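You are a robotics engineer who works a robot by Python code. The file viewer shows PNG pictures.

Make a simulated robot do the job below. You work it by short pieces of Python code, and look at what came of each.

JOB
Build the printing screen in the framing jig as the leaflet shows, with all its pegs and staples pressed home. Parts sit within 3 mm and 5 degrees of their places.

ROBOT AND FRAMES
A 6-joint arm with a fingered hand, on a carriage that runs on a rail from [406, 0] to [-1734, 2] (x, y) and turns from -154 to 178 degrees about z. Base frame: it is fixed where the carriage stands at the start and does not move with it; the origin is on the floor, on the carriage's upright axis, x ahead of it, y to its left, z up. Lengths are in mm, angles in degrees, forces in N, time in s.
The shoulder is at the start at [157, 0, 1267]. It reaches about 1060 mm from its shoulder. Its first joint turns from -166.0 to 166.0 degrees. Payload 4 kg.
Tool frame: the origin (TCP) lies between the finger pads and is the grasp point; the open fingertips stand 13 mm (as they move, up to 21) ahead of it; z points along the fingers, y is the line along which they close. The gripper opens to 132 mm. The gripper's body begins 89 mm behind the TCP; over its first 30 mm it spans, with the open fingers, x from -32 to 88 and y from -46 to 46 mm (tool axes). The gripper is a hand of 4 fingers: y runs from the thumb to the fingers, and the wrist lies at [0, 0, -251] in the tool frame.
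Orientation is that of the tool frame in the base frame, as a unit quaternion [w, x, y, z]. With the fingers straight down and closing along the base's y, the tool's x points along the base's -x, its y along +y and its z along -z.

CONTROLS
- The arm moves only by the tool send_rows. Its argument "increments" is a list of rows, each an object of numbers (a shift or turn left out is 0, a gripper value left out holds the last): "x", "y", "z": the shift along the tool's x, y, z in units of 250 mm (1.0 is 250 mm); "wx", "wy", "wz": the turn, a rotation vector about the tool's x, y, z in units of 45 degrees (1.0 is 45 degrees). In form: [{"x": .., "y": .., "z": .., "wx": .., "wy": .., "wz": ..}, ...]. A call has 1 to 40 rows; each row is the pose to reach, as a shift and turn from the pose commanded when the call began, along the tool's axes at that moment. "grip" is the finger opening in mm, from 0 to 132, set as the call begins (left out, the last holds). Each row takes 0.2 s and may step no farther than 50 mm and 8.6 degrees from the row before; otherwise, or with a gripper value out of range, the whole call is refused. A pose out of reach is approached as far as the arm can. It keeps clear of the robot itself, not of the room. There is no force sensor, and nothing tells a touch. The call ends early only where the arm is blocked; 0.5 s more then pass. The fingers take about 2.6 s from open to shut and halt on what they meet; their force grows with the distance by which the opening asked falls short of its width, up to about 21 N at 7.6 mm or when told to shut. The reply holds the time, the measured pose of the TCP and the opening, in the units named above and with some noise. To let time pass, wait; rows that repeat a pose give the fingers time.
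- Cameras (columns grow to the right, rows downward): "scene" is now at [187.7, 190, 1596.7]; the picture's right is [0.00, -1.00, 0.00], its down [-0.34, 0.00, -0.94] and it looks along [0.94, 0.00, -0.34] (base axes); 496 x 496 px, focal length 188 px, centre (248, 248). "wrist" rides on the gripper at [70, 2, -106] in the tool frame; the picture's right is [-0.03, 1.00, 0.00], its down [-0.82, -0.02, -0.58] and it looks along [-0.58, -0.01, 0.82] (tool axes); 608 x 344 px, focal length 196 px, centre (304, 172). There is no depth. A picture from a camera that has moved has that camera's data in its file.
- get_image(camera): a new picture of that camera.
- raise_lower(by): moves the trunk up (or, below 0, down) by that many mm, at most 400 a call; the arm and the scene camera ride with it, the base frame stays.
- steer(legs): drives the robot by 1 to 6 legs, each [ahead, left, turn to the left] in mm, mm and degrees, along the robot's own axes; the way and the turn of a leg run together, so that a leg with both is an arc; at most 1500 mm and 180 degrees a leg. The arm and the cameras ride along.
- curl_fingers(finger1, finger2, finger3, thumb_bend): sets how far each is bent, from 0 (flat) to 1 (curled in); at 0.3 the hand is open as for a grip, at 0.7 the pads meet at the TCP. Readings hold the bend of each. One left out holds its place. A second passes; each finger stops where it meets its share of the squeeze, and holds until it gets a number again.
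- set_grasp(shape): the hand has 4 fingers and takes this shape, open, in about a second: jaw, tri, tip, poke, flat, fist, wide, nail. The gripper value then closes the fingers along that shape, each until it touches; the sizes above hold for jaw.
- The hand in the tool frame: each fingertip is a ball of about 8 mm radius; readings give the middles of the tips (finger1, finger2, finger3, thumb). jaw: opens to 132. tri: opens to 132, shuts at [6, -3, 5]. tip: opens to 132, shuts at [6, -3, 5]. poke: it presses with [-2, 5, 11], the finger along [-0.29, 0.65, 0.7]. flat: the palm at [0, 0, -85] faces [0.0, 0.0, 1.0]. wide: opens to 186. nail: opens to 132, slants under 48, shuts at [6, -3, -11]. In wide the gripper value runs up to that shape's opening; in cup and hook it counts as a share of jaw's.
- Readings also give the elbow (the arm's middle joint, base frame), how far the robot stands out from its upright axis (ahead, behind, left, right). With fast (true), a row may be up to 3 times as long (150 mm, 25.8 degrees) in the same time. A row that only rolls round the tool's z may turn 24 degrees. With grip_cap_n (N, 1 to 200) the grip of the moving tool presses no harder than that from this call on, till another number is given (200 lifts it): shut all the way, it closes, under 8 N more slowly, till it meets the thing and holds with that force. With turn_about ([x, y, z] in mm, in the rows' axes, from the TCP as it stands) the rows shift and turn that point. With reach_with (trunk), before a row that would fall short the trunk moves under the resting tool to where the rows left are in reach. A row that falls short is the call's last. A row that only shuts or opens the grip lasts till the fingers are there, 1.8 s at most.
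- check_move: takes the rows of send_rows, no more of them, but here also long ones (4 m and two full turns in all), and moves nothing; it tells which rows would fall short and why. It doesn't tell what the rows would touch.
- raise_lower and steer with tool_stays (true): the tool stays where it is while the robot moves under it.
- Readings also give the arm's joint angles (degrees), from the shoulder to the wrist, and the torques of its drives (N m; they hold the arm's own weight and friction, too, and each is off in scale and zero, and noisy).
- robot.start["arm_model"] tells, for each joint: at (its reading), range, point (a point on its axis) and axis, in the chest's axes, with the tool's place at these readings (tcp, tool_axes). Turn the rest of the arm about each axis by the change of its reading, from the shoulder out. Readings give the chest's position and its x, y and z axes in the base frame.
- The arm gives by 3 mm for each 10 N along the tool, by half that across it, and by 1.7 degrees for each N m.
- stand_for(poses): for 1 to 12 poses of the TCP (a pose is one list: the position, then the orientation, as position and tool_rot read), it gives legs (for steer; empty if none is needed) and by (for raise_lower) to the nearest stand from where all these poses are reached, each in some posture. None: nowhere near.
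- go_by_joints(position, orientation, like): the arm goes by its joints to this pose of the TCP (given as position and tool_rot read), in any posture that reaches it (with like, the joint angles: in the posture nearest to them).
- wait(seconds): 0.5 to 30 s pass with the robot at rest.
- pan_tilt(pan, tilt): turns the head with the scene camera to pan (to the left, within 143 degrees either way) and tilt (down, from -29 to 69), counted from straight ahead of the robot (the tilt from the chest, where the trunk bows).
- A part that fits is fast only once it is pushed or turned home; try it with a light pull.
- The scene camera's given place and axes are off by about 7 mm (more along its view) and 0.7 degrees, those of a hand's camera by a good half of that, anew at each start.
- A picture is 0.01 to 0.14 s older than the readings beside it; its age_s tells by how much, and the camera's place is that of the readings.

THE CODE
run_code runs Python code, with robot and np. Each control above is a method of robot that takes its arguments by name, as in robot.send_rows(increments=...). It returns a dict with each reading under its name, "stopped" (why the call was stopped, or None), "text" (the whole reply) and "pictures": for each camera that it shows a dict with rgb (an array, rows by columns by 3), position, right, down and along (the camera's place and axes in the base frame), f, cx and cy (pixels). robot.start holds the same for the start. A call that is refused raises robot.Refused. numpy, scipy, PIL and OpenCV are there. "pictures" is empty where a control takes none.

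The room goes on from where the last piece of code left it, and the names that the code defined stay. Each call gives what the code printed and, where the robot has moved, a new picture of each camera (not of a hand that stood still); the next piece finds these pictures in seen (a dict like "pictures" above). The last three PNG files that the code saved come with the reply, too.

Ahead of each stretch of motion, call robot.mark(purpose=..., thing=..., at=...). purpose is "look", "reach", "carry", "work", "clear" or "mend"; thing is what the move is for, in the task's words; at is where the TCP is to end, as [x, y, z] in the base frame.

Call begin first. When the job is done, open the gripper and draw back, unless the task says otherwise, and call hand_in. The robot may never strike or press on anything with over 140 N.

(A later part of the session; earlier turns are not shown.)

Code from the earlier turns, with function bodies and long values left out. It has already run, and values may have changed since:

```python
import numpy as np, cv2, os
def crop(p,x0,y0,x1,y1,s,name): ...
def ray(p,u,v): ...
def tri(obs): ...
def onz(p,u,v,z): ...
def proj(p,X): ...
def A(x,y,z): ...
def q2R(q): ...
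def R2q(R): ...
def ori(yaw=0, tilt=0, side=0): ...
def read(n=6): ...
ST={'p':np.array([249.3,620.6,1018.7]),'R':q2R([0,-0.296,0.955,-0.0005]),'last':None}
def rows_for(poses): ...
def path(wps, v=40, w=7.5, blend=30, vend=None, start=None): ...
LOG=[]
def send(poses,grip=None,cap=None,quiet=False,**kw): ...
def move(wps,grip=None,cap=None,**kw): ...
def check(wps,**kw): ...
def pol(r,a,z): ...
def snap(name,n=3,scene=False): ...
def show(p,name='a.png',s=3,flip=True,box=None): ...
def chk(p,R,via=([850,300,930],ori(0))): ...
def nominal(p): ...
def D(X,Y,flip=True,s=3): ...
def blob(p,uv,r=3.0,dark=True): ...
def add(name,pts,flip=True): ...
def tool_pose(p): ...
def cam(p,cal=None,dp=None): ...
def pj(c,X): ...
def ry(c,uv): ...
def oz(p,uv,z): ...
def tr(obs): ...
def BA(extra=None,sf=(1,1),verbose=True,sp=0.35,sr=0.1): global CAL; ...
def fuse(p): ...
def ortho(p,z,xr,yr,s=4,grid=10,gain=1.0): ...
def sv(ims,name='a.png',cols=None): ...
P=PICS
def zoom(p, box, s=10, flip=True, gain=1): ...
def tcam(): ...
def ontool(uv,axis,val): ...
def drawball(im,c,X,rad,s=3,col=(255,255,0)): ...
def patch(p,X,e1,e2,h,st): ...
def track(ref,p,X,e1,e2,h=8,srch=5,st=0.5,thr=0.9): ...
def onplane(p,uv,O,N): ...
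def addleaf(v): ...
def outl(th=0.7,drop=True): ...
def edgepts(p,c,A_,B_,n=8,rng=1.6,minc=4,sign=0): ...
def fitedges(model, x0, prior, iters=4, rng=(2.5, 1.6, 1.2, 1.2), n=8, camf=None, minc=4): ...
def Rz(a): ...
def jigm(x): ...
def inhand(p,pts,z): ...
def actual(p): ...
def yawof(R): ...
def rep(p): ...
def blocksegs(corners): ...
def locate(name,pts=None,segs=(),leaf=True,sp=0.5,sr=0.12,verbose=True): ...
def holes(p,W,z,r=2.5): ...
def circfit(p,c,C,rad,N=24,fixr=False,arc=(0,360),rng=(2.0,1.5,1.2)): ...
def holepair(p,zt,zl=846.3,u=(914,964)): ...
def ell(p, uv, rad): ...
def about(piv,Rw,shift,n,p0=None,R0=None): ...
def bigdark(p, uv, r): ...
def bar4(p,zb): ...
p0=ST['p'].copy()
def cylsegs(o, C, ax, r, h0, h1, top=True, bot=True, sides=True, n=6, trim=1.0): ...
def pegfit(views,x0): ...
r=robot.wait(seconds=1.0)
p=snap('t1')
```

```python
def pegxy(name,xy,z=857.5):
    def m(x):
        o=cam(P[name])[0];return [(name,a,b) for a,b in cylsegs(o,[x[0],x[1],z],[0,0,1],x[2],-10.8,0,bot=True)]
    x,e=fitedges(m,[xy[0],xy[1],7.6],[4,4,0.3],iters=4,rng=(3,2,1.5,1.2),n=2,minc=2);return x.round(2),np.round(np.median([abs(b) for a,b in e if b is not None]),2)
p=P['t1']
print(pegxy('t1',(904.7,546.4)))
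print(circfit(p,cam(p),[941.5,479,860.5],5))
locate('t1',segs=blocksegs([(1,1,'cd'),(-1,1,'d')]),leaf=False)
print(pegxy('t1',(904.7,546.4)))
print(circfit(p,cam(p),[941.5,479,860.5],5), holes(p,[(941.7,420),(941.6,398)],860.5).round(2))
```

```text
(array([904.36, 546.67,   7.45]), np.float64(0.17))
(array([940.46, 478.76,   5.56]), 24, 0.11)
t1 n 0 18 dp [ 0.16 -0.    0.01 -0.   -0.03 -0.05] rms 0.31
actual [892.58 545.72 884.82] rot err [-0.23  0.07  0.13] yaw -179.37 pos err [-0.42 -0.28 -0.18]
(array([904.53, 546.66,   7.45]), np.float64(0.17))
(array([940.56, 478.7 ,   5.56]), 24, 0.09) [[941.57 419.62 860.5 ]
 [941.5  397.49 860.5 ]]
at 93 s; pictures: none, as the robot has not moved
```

```python
r=move([([886.9,546.7,874],ori(-179.6),10),([886.9,546.7,858],ori(-179.6),8)],grip=26)
p=snap('t2');fuse(p);rep(p);print(r['fingertips'])
def pegtool(p,xy=(18,0),ztop=-0.5):
    P['_']=p
    def m(x): return [('_',a,b) for a,b in cylsegs(tcam()[0],[x[0],x[1],ztop],[0,0,-1],x[2],-10.8,0,bot=True)]
    x,e=fitedges(m,[xy[0],xy[1],7.6],[4,4,0.3],iters=4,rng=(3,2,1.5,1.2),n=2,camf=lambda v:tcam(),minc=2);return x.round(2),np.round(np.median([abs(b) for a,b in e if b is not None]),2)
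print(pegtool(p,ztop=actual(p)[0][2]-857.5))
sv(zoom(p,(680,480,1160,800),8,gain=1.5))
```

```text
t 94.6 cmd [886.9 546.7 858. ] err [ 0.1  0.4 -1.4] rot err [-0.11  0.11  0.29] w 25.0 stopped None
actual [887.27 546.68 857.41] rot err [-0.2   0.15  0.31] yaw -179.29 pos err [ 0.37 -0.02 -0.59]
[[17.4, 20.3, 4.2], [-18.0, 20.8, 5.3], [-17.5, -21.5, 5.1], [18.1, -21.2, 6.5]]
(array([18.13,  0.51,  7.75]), np.float64(0.11))
at 95 s; pictures: scene, wrist, a.png
```

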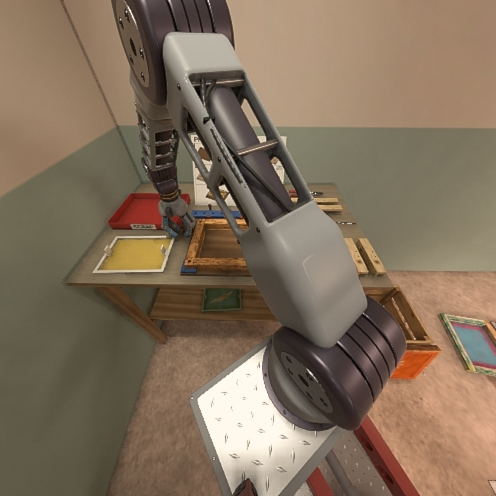

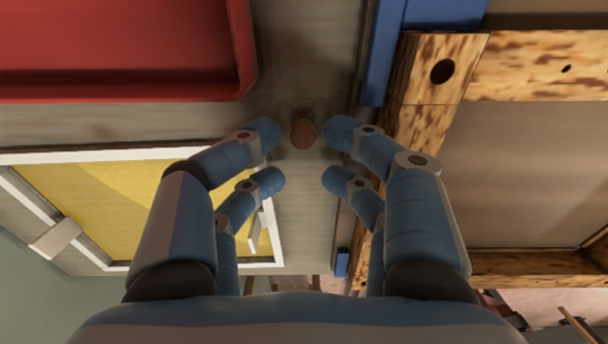

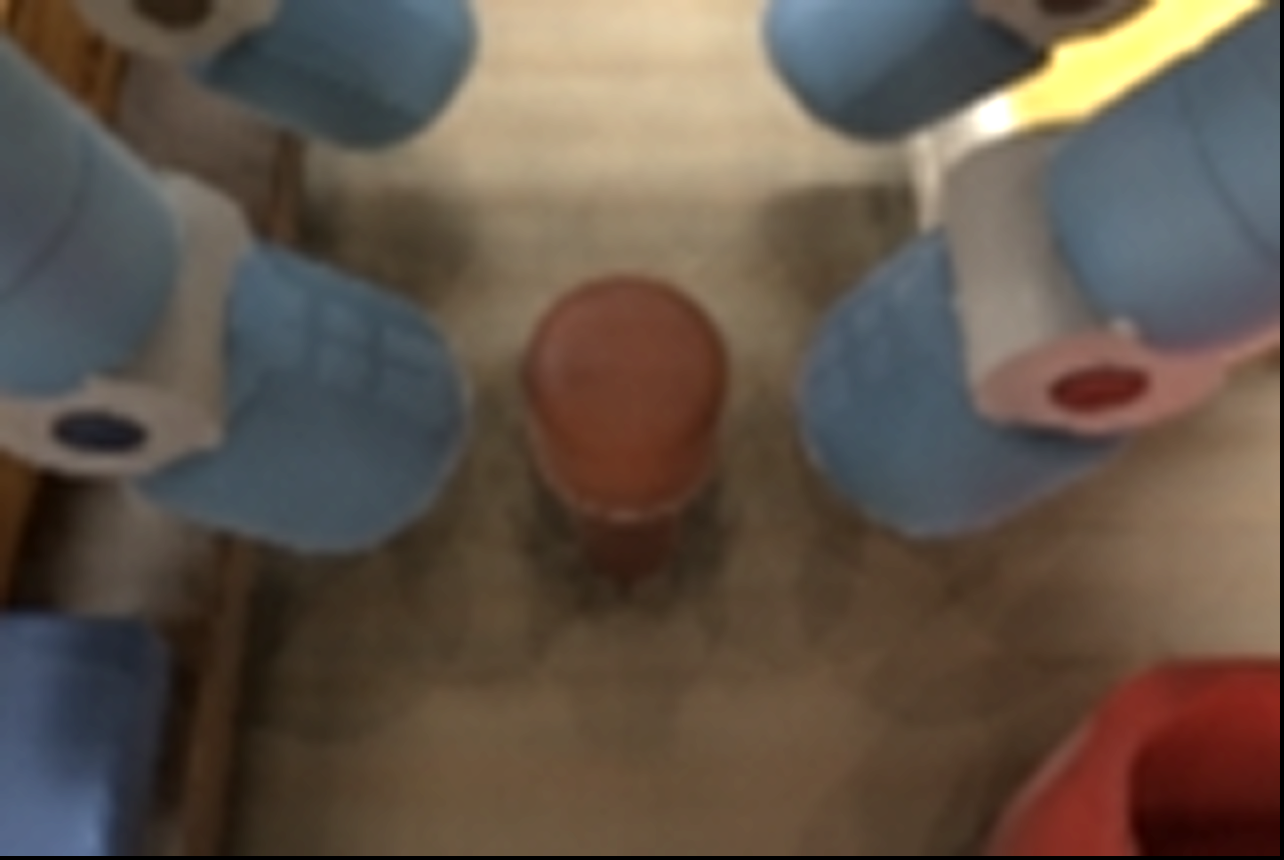

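```python
r=send([(ST['p'],ST['R'])],grip=0,cap=12);print(r['fingertips'])
p=snap('t3');fuse(p);rep(p);print(pegtool(p,ztop=actual(p)[0][2]-857.5))
a=zoom(p,(760,500,1080,780),8,gain=1.6)
robot.mark(purpose="carry",thing="peg 1",at=[923,479,873])
r=move([([886.9,546.7,875],None,10),([892,538,910],None,25),([923,479,912],None),([923,478.9,906],None,8)]);print(r['fingertips'])
p=snap('t4');fuse(p);rep(p);print(pegtool(p,ztop=0))
sv([a,zoom(p,(760,500,1080,780),8,gain=1.3)]);show(p,'b.png',s=2)
```

```text
t 95.7 cmd [886.9 546.7 858. ] err [ 0.1  0.5 -1.3] rot err [-0.11 -0.    0.29] w 7.5 stopped None
[[18.6, 16.0, 5.8], [-18.0, 8.6, 6.6], [-18.6, -8.7, 5.1], [18.2, -14.3, 5.6]]
actual [887.24 546.74 857.55] rot err [-0.2   0.08  0.31] yaw -179.29 pos err [ 0.34  0.04 -0.45]
(array([18.23,  0.81,  7.79]), np.float64(0.18))
t 97.8 cmd [923.  478.9 906. ] err [-0.9 -2.2 -1.6] rot err [-0.    0.11 -0.17] w 7.9 stopped None
[[18.1, 12.6, 5.0], [-17.7, 4.5, 4.6], [-18.1, -5.3, 4.3], [18.0, -13.3, 4.5]]
actual [922.84 477.06 904.76] rot err [-0.11  0.11 -0.17] yaw -179.77 pos err [-0.16 -1.84 -1.24]
(array([17.31,  0.17,  7.51]), np.float64(0.16))
at 98 s; pictures: scene, wrist, a.png, b.png
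```

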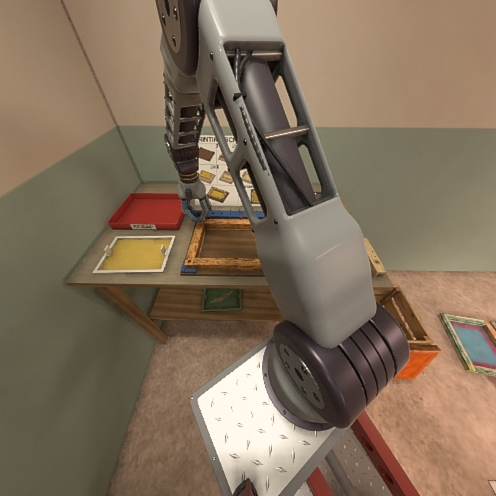

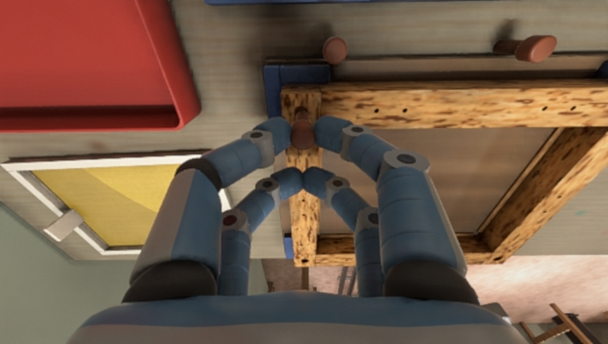

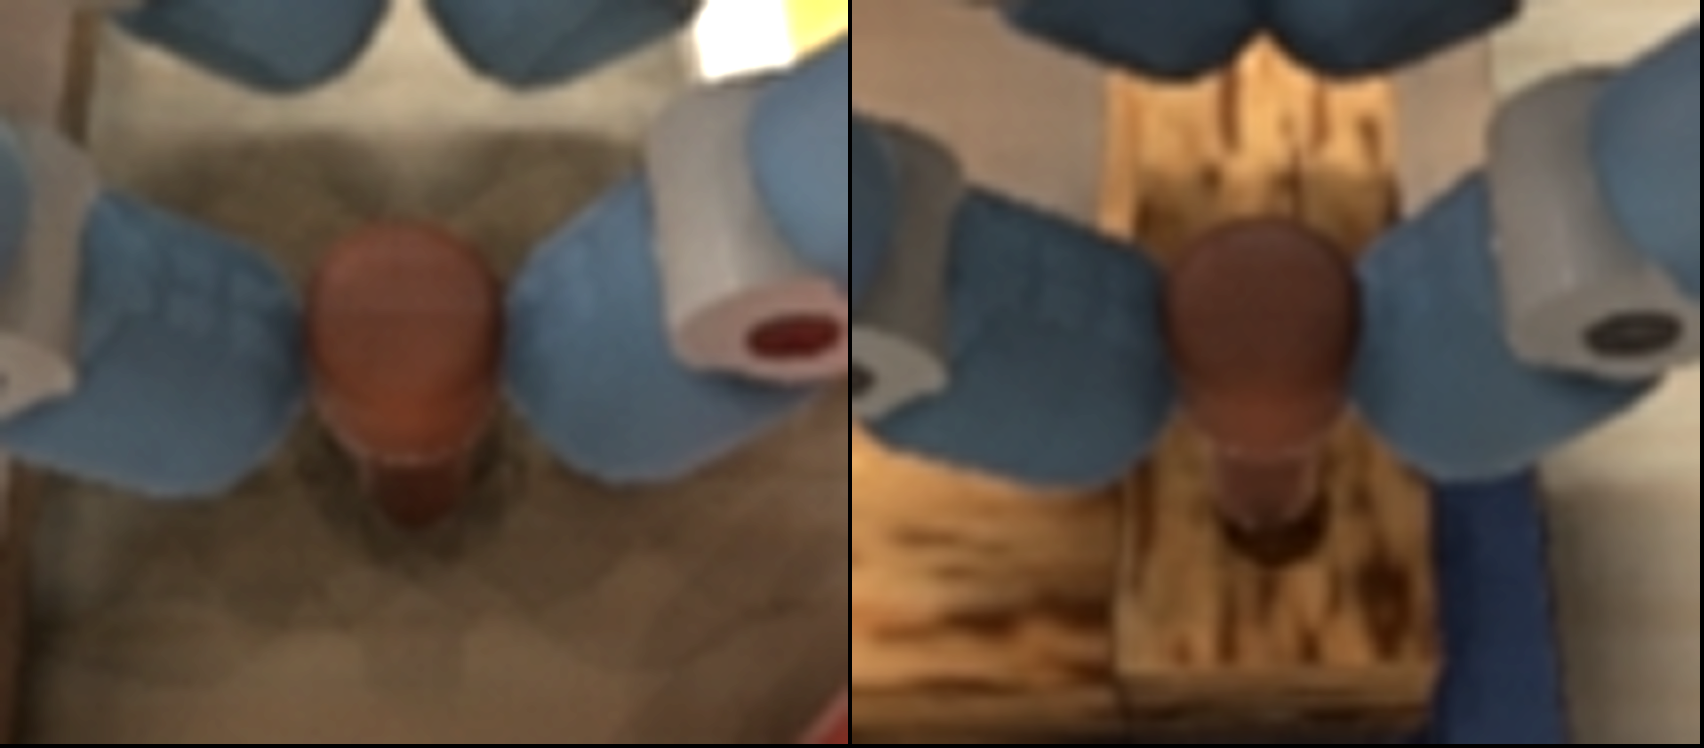

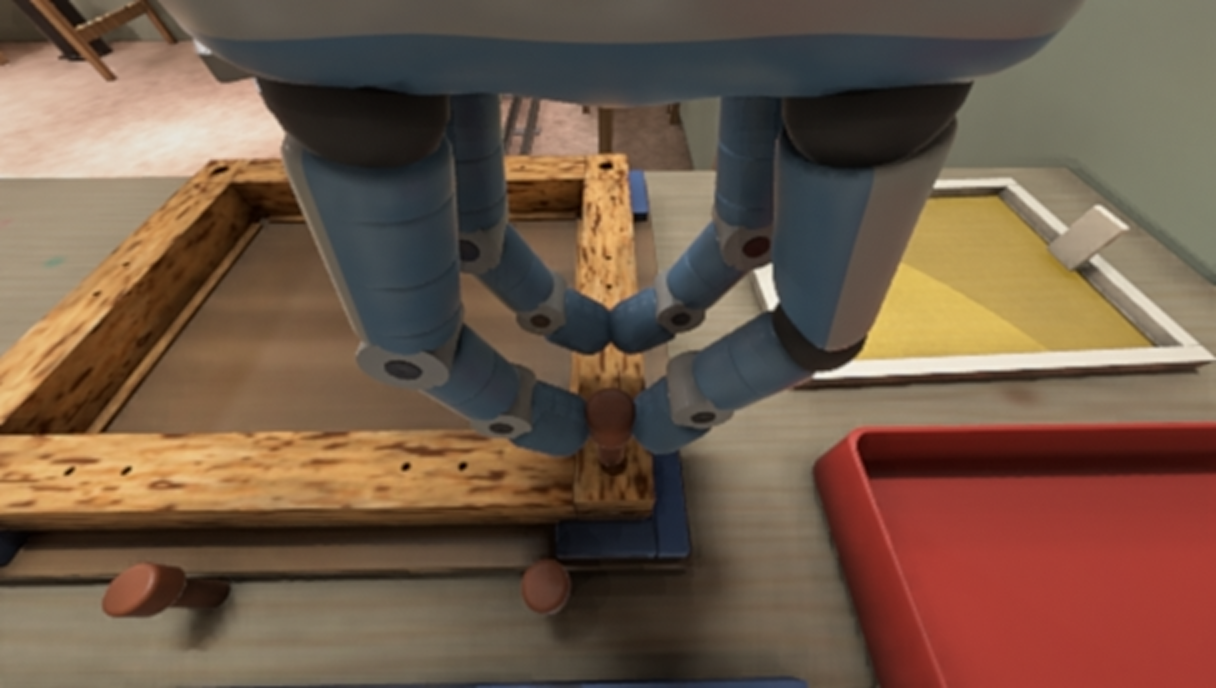

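```python
def overlay(p,box,curves,s=12,gain=1.4):
    u0,v0=D(box[2],box[3]);u1,v1=D(box[0],box[1]);u0,v0,u1,v1=max(int(u0),0),max(int(v0),0),int(u1),int(v1)
    im=cv2.resize(p['rgb'][v0:v1,u0:u1],None,fx=s,fy=s,interpolation=cv2.INTER_CUBIC);im=np.clip(im*float(gain),0,255).astype(np.uint8)
    for c,pts,col in curves:
        q=(pj(c,np.array(pts))-[u0,v0])*s-0.5;cv2.polylines(im,[np.round(q*4).astype(np.int32)],False,col,1,cv2.LINE_AA,2)
    return np.ascontiguousarray(im[::-1,::-1])
def circ(C,r,ax=(0,0,1)):
    ax=np.array(ax,float);a=np.cross(ax,[0,1,0]);a/=np.linalg.norm(a);b=np.cross(ax,a);t=np.linspace(0,2*np.pi,50)[:,None]
    return np.array(C)+r*(np.cos(t)*a+np.sin(t)*b)
def pegheld(p,zt=0.0,x0=(17.8,0.2,17.8,0.2)):
    P['_']=p;o=tcam()[0]
    def geo(x):
        Hd=np.array([x[0],x[1],zt+5.4]);Tp=np.array([x[2],x[3],zt+37.2]);ax=Hd-Tp;ax/=np.linalg.norm(ax);return Hd,Tp,ax
    def m(x):
        Hd,Tp,ax=geo(x);out=cylsegs(o,Hd,ax,7.6,-5.4,5.4,sides=False,bot=False)
        out+=cylsegs(o,Tp,ax,4.0,0,13,top=False,bot=False)*2
        d=o-Tp;d-=ax*(d@ax);d/=np.linalg.norm(d);e=np.cross(ax,d);pt=lambda a:Tp+3.8*(np.cos(a)*d+np.sin(a)*e)
        out+=[(pt(a-.1),pt(a+.1)) for a in (-.9,-.45,0,.45,.9)]
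        return [('_',a,b) for a,b in out]
    x,e=fitedges(m,x0,[2,2,3,3],iters=4,rng=(2,1.5,1.0),n=2,camf=lambda v:tcam(),minc=2)
    return geo(x)
def pegview(p,hole,zt=0.0,name='a.png'):
    Hd,Tp,ax=pegheld(p,zt);t,R=actual(p)
    print('head',Hd.round(2),'tip',Tp.round(2),'tip world',(t+R.apply(Tp)).round(2))
    im=overlay(p,(800,560,1040,790),[(tcam(),circ(Hd+5.4*ax,7.6,ax),(0,255,0)),(tcam(),circ(Tp,3.8,ax),(0,255,0)),(cam(p),circ([hole[0],hole[1],860.5],5.5),(0,255,255))])
    sv([im,zoom(p,(800,560,1040,790),12,gain=1.4)],name);return t+R.apply(Tp)
print(pegheld(P['t2'],0.0))
p=P['t4'];locate('t4',segs=blocksegs([(1,1,'cd'),(-1,1,'d')]),leaf=False)
print(holes(p,[(941.7,420),(941.6,398),(941,290),(941,268)],860.5).round(2))
pegview(p,(940.6,478.7))
```

```text
(array([17.89486462,  0.40210131,  5.4       ]), array([18.58786919,  0.1362728 , 37.2       ]), array([-0.02178666,  0.00835711, -0.99972771]))
t4 n 0 12 dp [-0.   -0.34 -0.06 -0.02  0.01 -0.03] rms 0.31
actual [922.84 476.72 904.7 ] rot err [-0.13  0.12 -0.2 ] yaw -179.8 pos err [-0.16 -2.18 -1.3 ]
[[941.99 418.73 860.5 ]
 [941.89 396.63 860.5 ]
 [941.78 288.33 860.5 ]
 [941.73 266.41 860.5 ]]
head [17.4   0.25  5.4 ] tip [18.88  0.22 37.2 ] tip world [941.65 476.47 867.47]
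at 98 s; pictures: a.png
```

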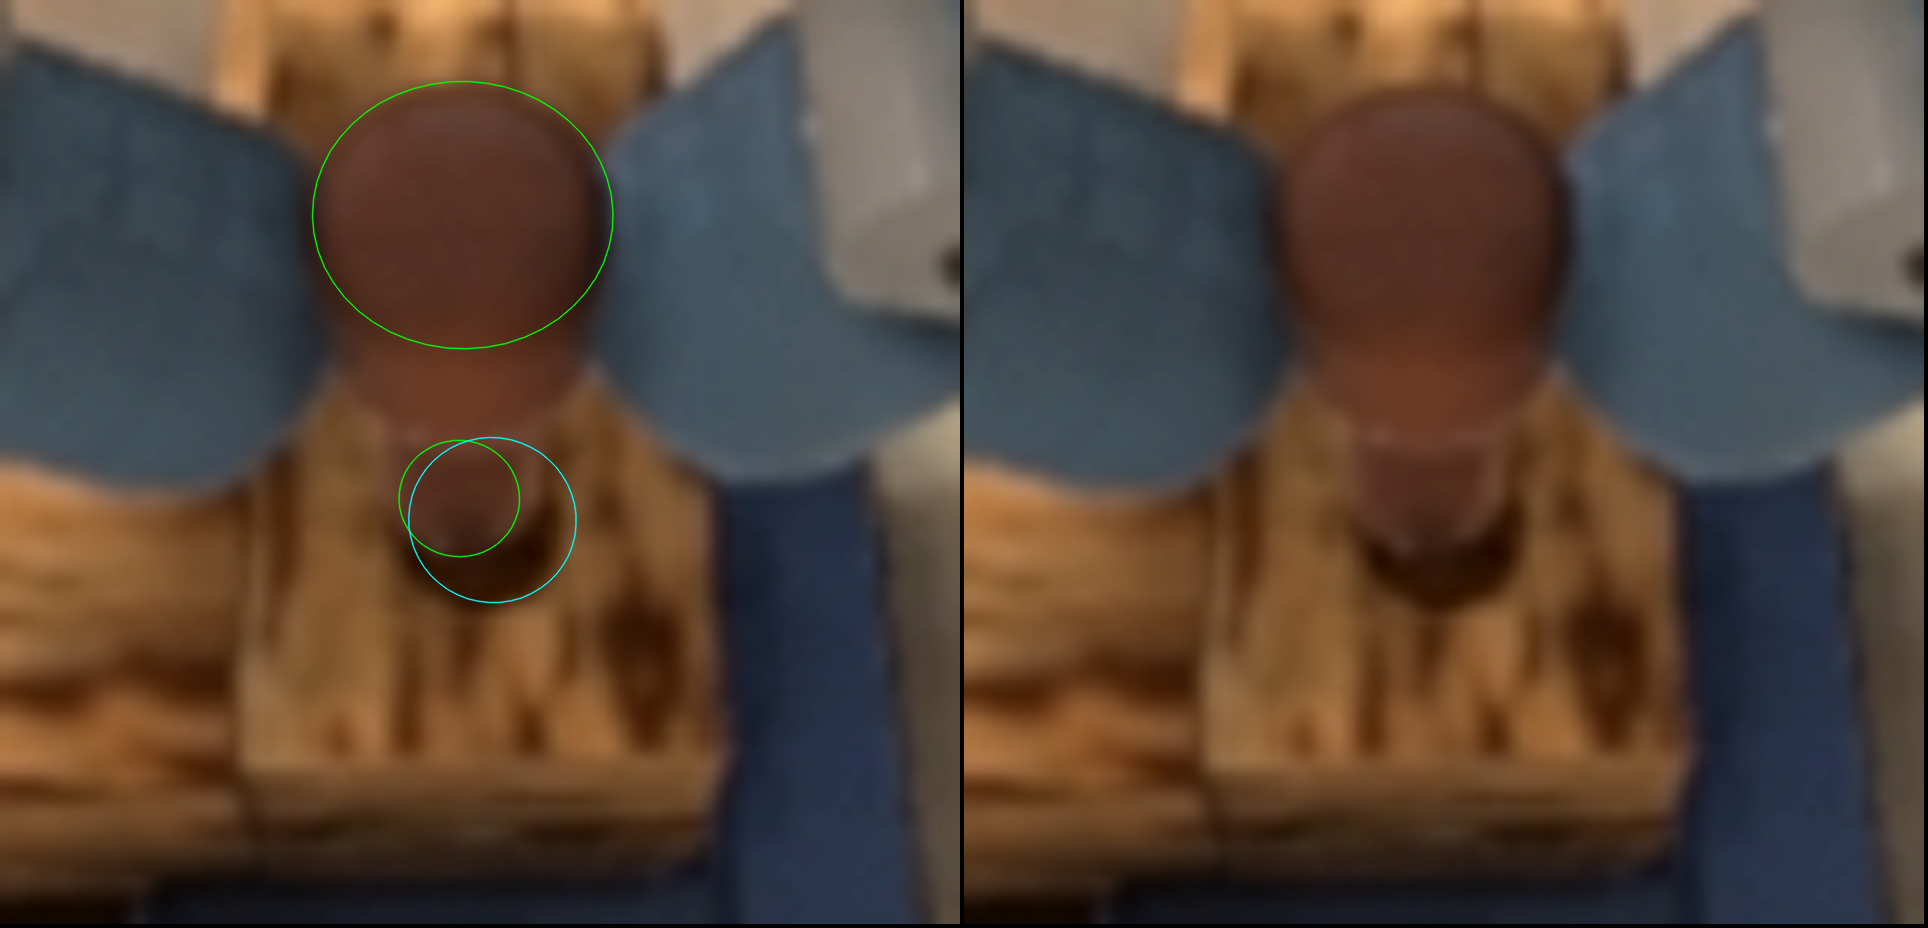

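```python
r=move([([923.2,479.7,901.5],None,3)])
p=snap('t5');fuse(p);rep(p)
h=holes(p,[(941.7,419.5),(941.6,397.5)],860.5);print(h.round(2))
pegview(p,(h[0,0]-1,h[0,1]+59.1))
```

```text
t 98.9 cmd [923.2 479.7 901.5] err [-0.3 -0.4 -0.2] rot err [-0.    0.11 -0.17] w 7.9 stopped None
actual [923.05 478.88 901.35] rot err [-0.13  0.14 -0.22] yaw -179.82 pos err [-0.15 -0.82 -0.15]
[[941.56 418.94 860.5 ]
 [941.48 396.79 860.5 ]]
head [18.17  0.02  5.4 ] tip [18.97  0.49 37.2 ] tip world [941.93 478.36 864.1 ]
at 99 s; pictures: scene, wrist, a.png
```

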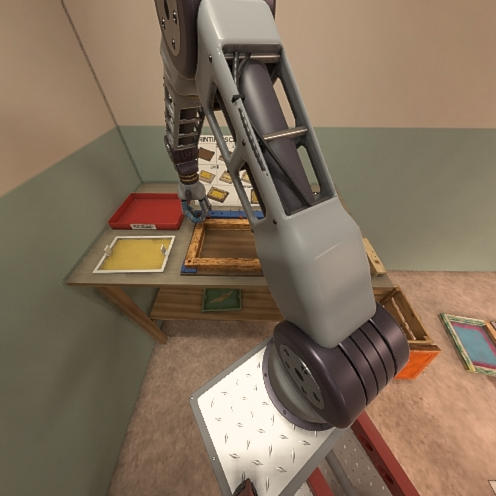

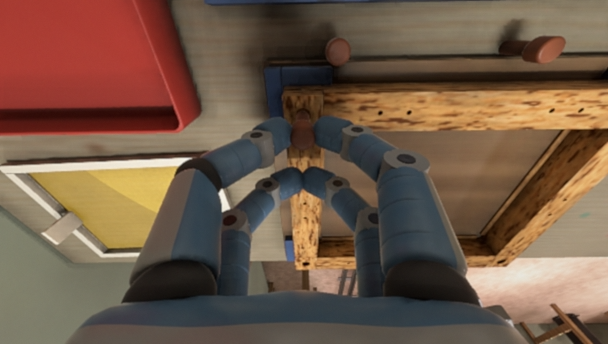

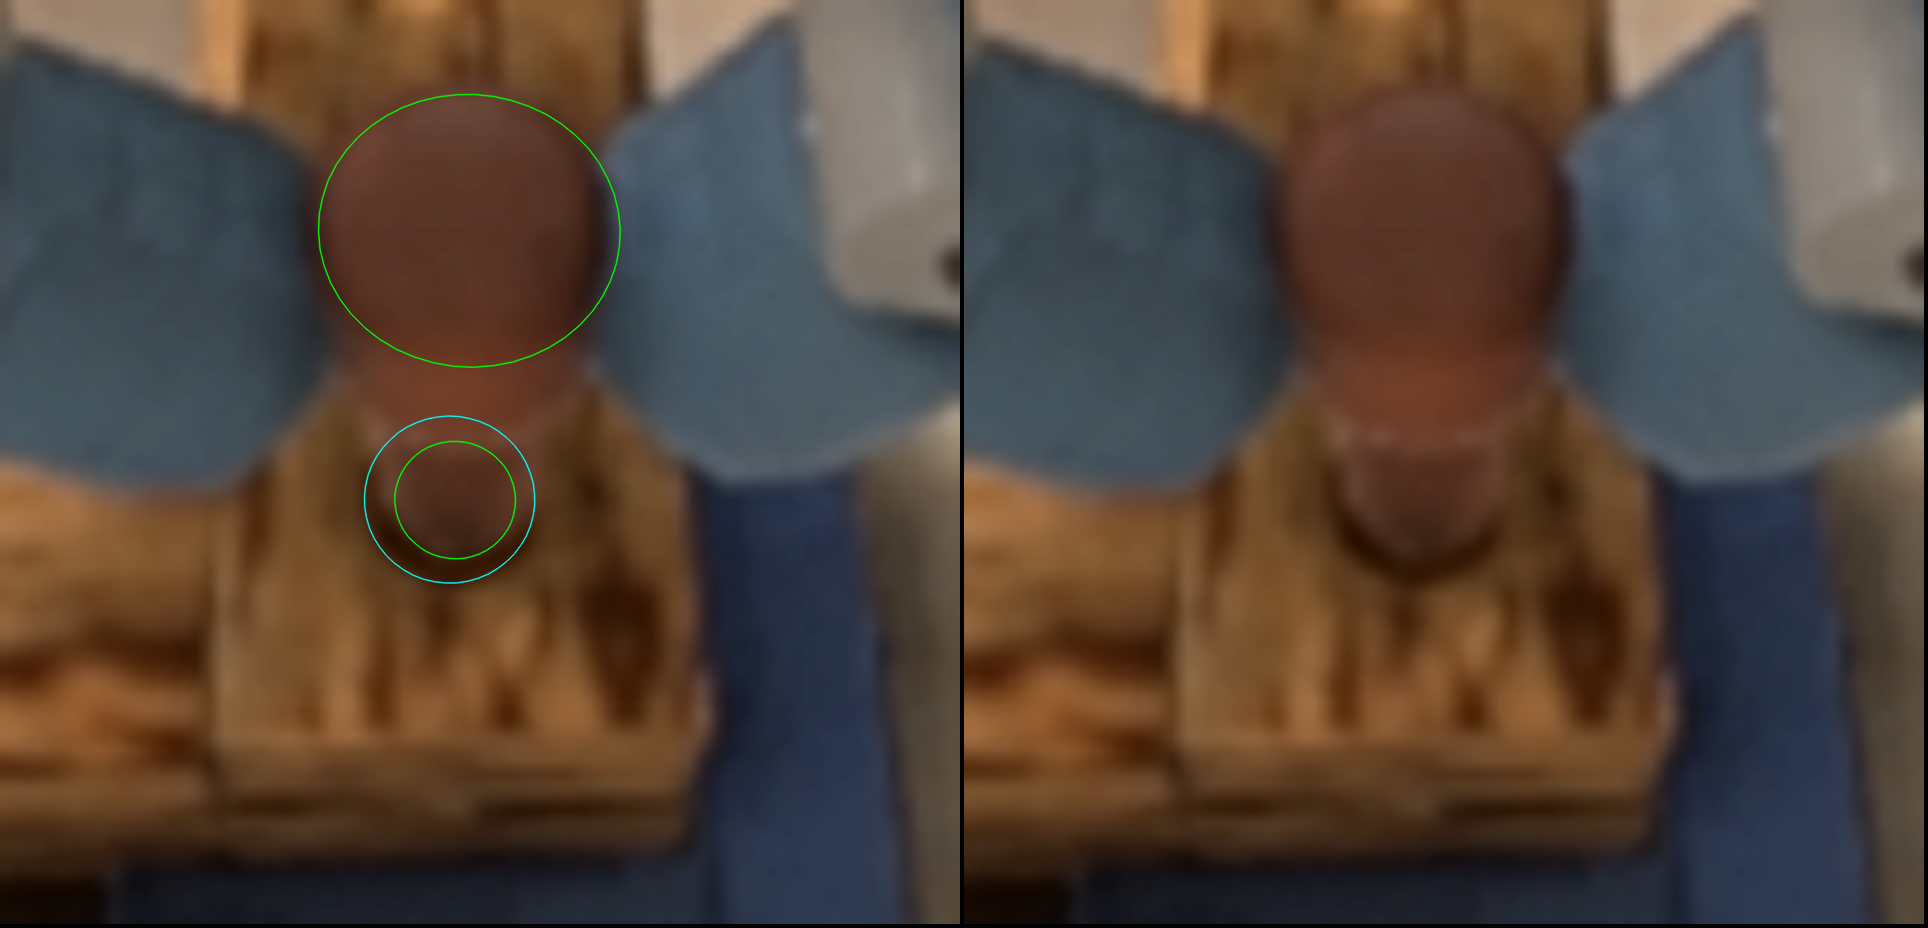

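```python
robot.mark(purpose="work",thing="peg 1",at=[923,479,874])
r=move([([922.6,479.4,899],None,2),([922.8,479.4,890],None,4),([923.1,479.4,880],None,4)]);print(r['joint torques'],LOG[-2][5])
p=snap('t6');fuse(p);rep(p)
h=holes(p,[(941.7,419.5),(941.6,397.5)],860.5);print(h.round(2))
pegview(p,(h[0,0]-1,h[0,1]+59.1))
```

```text
t 101.0 cmd [923.1 479.4 880. ] err [-0.9 -1.5  1.3] rot err [ 0.   -0.23 -0.29] w 8.3 stopped None
[-1.5, -30.69, 0.5, -8.36, -0.21, 0.25, 0.12] [-1.45, -34.98, 0.39, -10.38, -0.22, 0.02, 0.13]
actual [922.84 478.44 881.69] rot err [-0.14 -0.17 -0.26] yaw -179.86 pos err [-0.26 -0.96  1.69]
[[941.26 418.87 860.5 ]
 [941.19 396.67 860.5 ]]
head [16.89  0.33  5.4 ] tip [18.77 -0.3  37.2 ] tip world [941.72 478.69 844.54]
at 101 s; pictures: scene, wrist, a.png
```

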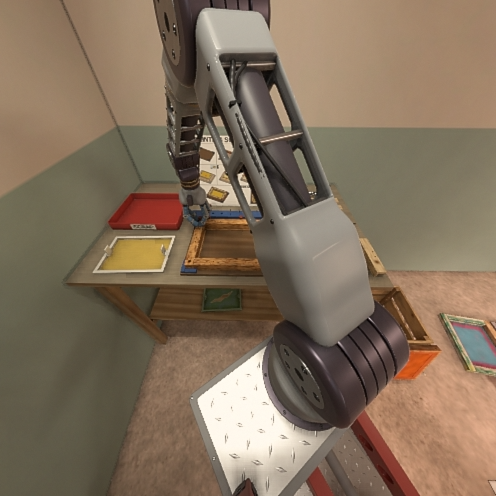

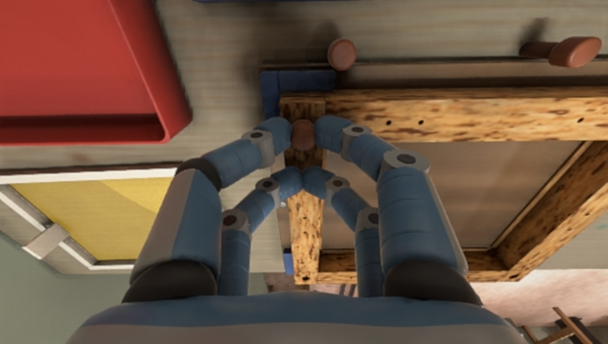

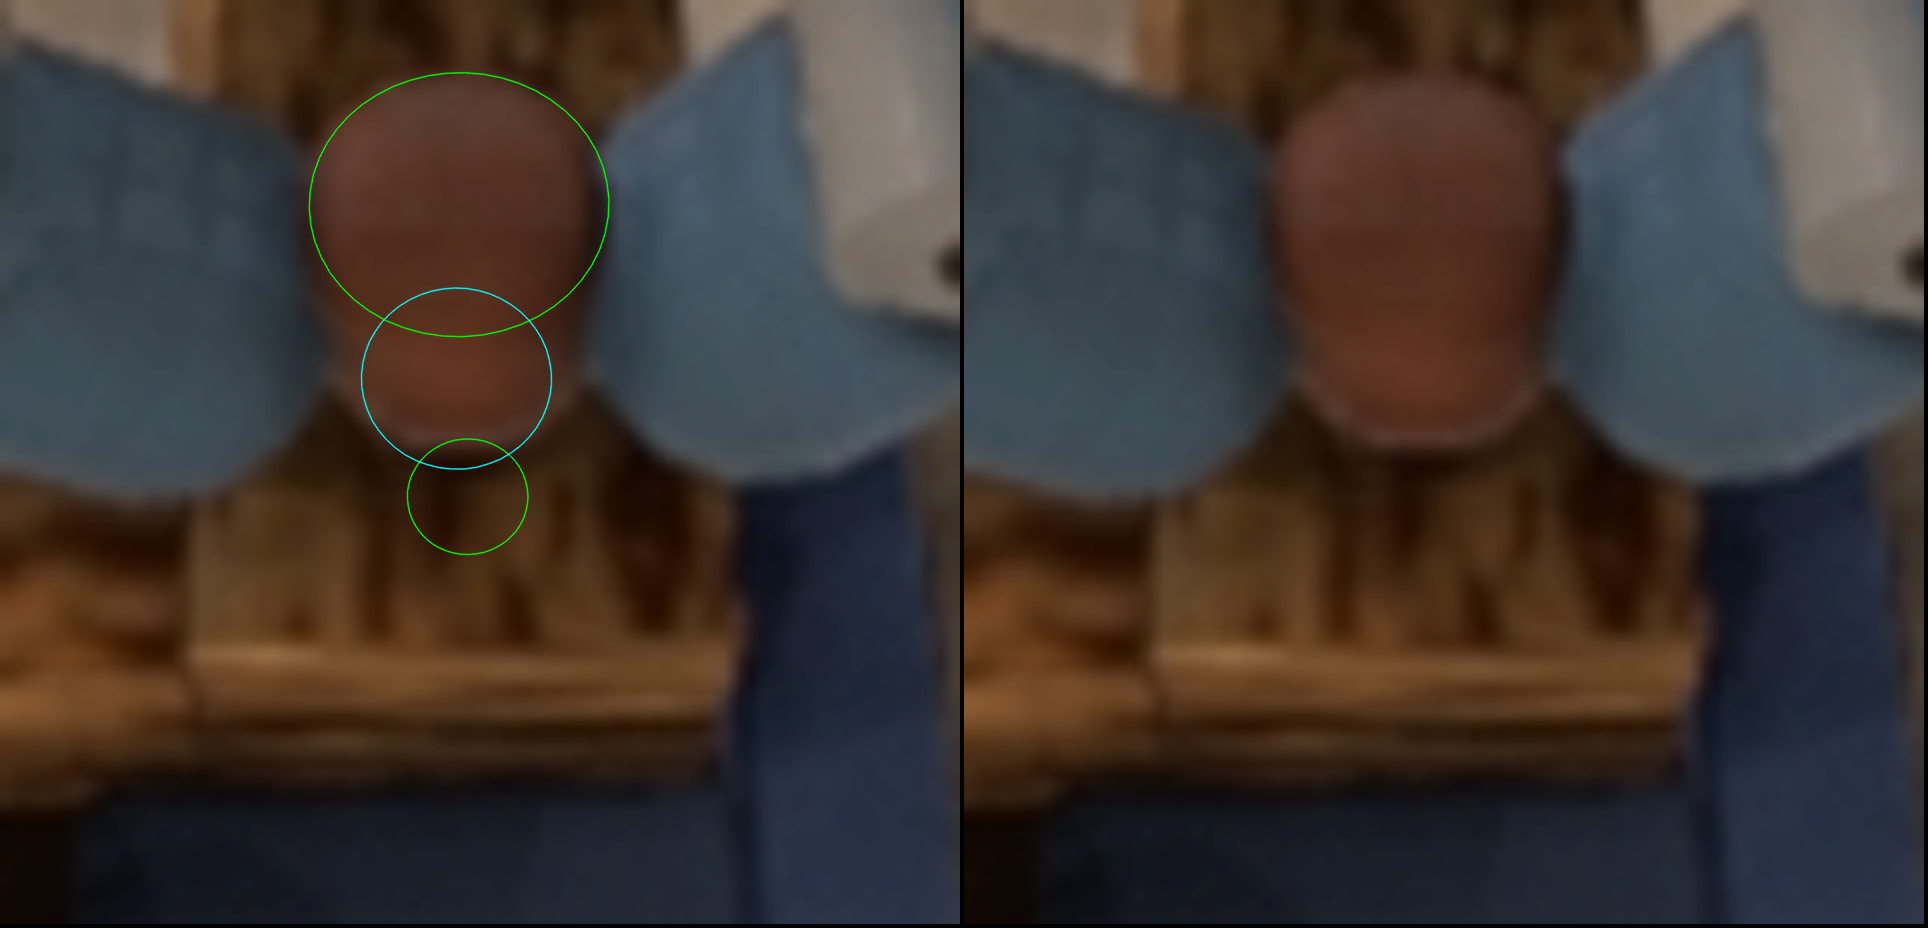

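```python
r=send([(np.array([923.3,479.4,z]),ST['R']) for z in (880,878,875.5,873,871)],grip=0,cap=20);print(r['joint torques'],r['fingertips'])
p=snap('t7');fuse(p);rep(p)
h=holes(p,[(941.7,419.5),(941.6,397.5)],860.5);print(h.round(2))
pegview(p,(h[0,0]-1,h[0,1]+59.1))
```

```text
t 102.3 cmd [923.3 479.4 871. ] err [ 0.  -0.5  6.3] rot err [ 0.12 -0.46 -0.4 ] w 8.3 stopped None
[-0.99, -23.86, 0.63, -3.17, -0.28, 0.26, 0.11] [[18.1, 12.6, 5.0], [-18.3, 4.0, 3.7], [-18.4, -5.5, 3.7], [18.4, -11.6, 3.8]]
actual [924.81 479.24 877.7 ] rot err [ 0.   -0.48 -0.35] yaw -179.95 pos err [ 1.51 -0.16  6.7 ]
[[942.19 419.3  860.5 ]
 [942.15 397.17 860.5 ]]
head [16.02  1.06  5.4 ] tip [18.07  1.07 37.2 ] tip world [943.19 478.19 840.65]
at 102 s; pictures: scene, wrist, a.png
```

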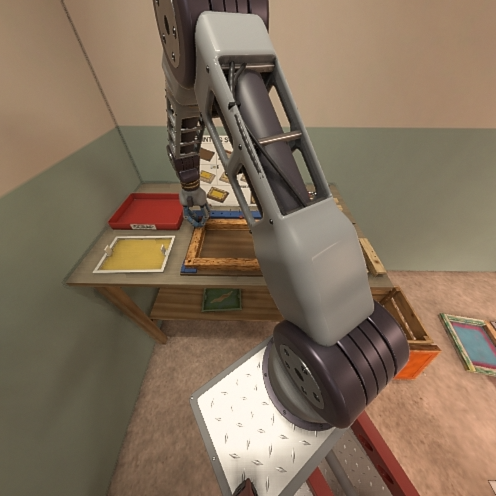

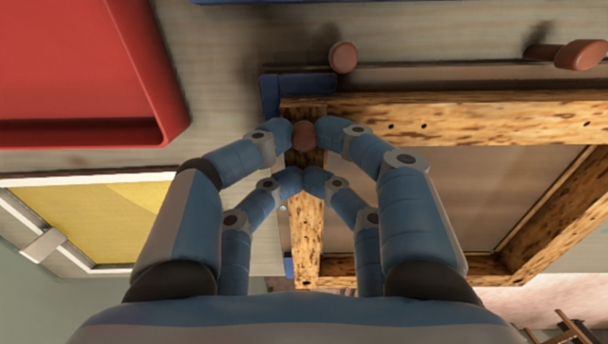

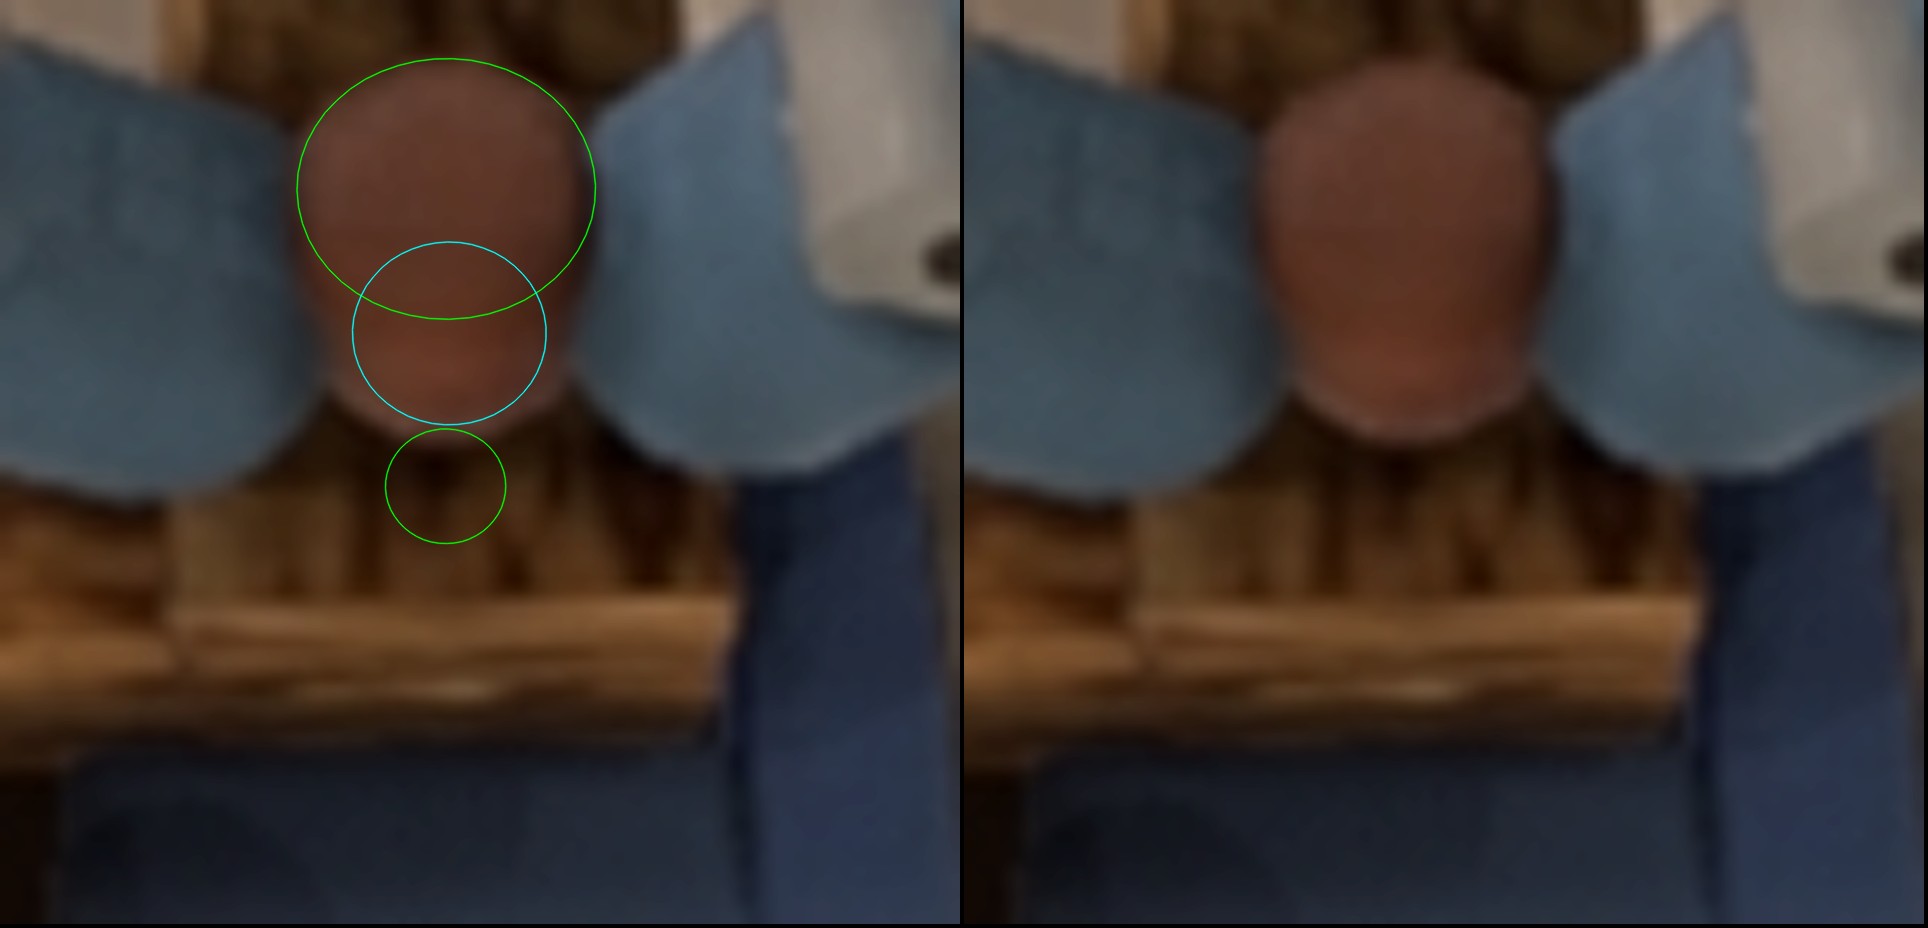

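```python
R_=ST['R']
send([(np.array([923.3,479.4,876]),R_),(np.array([923.3,479.4,878]),R_)],grip=24)
move([([923.3,479.2,897],R_,10)])
p=snap('t8');fuse(p);rep(p);a=zoom(p,(760,500,1080,780),8,gain=1.6)
for z in (878,880): print(z,pegxy('t8',(941,478.3),z))
r=send([(ST['p'],R_)],grip=0,cap=200);print(r['fingertips'])
r=move([([923.3,479.2,880],R_,4)]);print(r['fingertips'],r['joint torques'])
p=snap('t9');fuse(p);rep(p);sv([a,zoom(p,(760,500,1080,780),8,gain=1.6)])
```

```text
t 103.1 cmd [923.3 479.4 878. ] err [ 0.  -0.3 -0.2] rot err [-0.23 -0.   -0.29] w 12.1 stopped None
t 104.4 cmd [923.3 479.2 897. ] err [-0.3 -0.7  1.4] rot err [-0.11 -0.   -0.29] w 23.2 stopped None
actual [923.91 478.94 897.24] rot err [-0.16 -0.01 -0.29] yaw -179.89 pos err [ 0.61 -0.26  0.24]
878 (array([941.32, 478.14,   8.08]), np.float64(0.15))
880 (array([942.13, 478.11,   7.94]), np.float64(0.12))
t 105.9 cmd [923.3 479.2 897. ] err [ 0.3  0.2 -0.8] rot err [-0.23 -0.   -0.4 ] w 0.0 stopped None
[[18.4, 7.0, 6.1], [-17.8, 6.3, 5.4], [-17.4, -5.2, 4.9], [18.0, -4.1, 5.3]]
t 107.2 cmd [923.3 479.2 880. ] err [-0.5 -1.   7.2] rot err [-0.23 -0.57 -0.51] w 0.0 stopped None
[[17.9, 5.4, 5.5], [-17.8, 6.3, 5.4], [-18.0, -4.5, 5.1], [18.2, -3.3, 5.1]] [-5.44, -22.94, 0.28, -4.7, 0.33, -0.5, 0.09]
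actual [924.15 477.75 887.37] rot err [-0.28 -0.56 -0.47] yaw 179.93 pos err [ 0.85 -1.45  7.37]
at 107 s; pictures: scene, wrist, a.png
```

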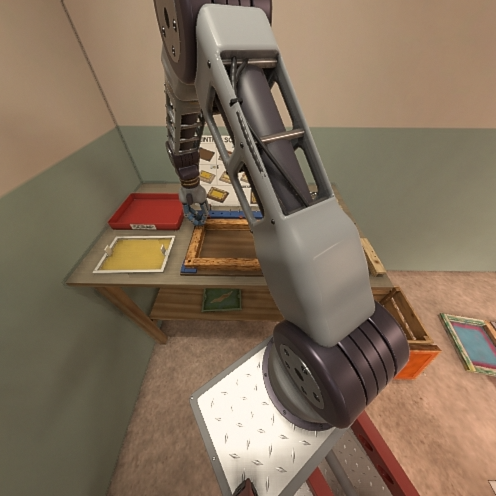

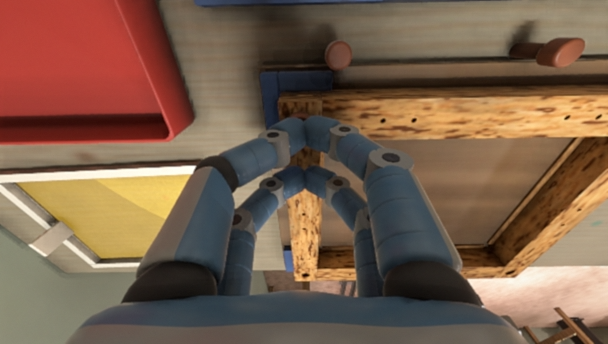

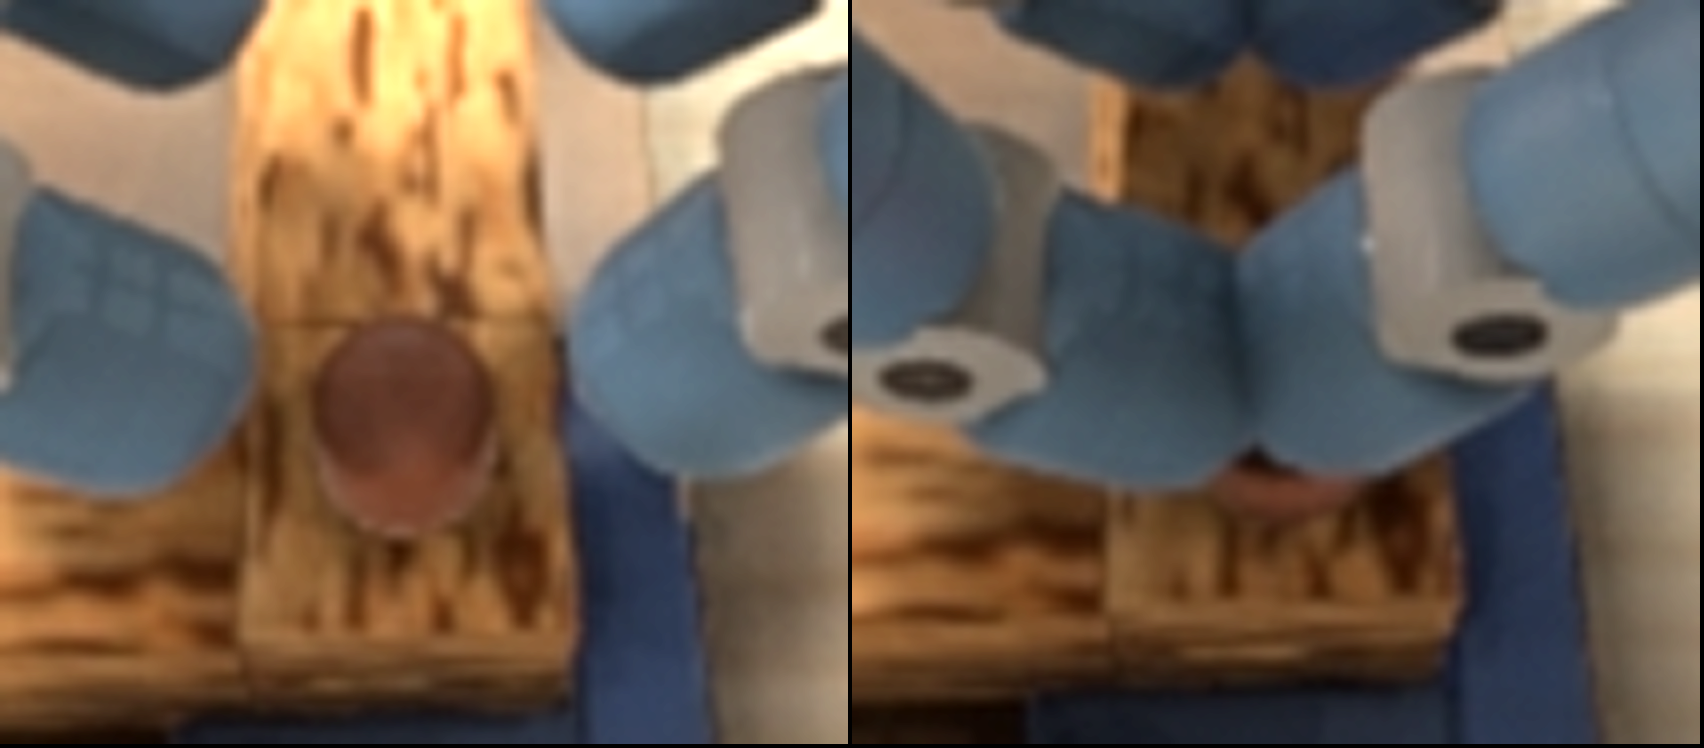

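```python
ims=[]
for z in (874,869):
    r=move([([923.3,479.4,z],R_,3)]);print(r['position'],r['fingertips'],r['joint torques'])
    p=snap('t10');fuse(p);rep(p);ims.append(zoom(p,(760,500,1080,780),8,gain=1.6))
sv(ims)
```

```text
t 108.4 cmd [923.3 479.4 874. ] err [ 1.2 -0.8 13.7] rot err [-0.11 -1.15 -0.51] w 0.0 stopped None
[924.5, 478.6, 887.7] [[17.9, 5.4, 5.5], [-17.8, 6.3, 5.4], [-18.0, -4.5, 5.1], [18.6, -3.1, 4.1]] [-5.23, -13.12, 0.45, -0.37, 0.29, -0.73, 0.07]
actual [924.52 478.71 887.56] rot err [-0.16 -1.06 -0.55] yaw 179.85 pos err [ 1.22 -0.69 13.56]
t 109.4 cmd [923.3 479.4 869. ] err [ 0.9 -0.9 15.9] rot err [ 0.   -1.38 -0.51] w 0.0 stopped None
[924.2, 478.5, 884.9] [[17.6, 7.4, 4.3], [-17.8, 6.3, 5.4], [-18.0, -4.5, 5.1], [17.7, -2.0, 3.4]] [-3.12, -4.05, 0.68, 3.45, 0.13, -0.97, 0.06]
actual [924.75 479.29 885.22] rot err [-0.07 -1.38 -0.52] yaw 179.88 pos err [ 1.45 -0.11 16.22]
at 109 s; pictures: scene, wrist, a.png
```

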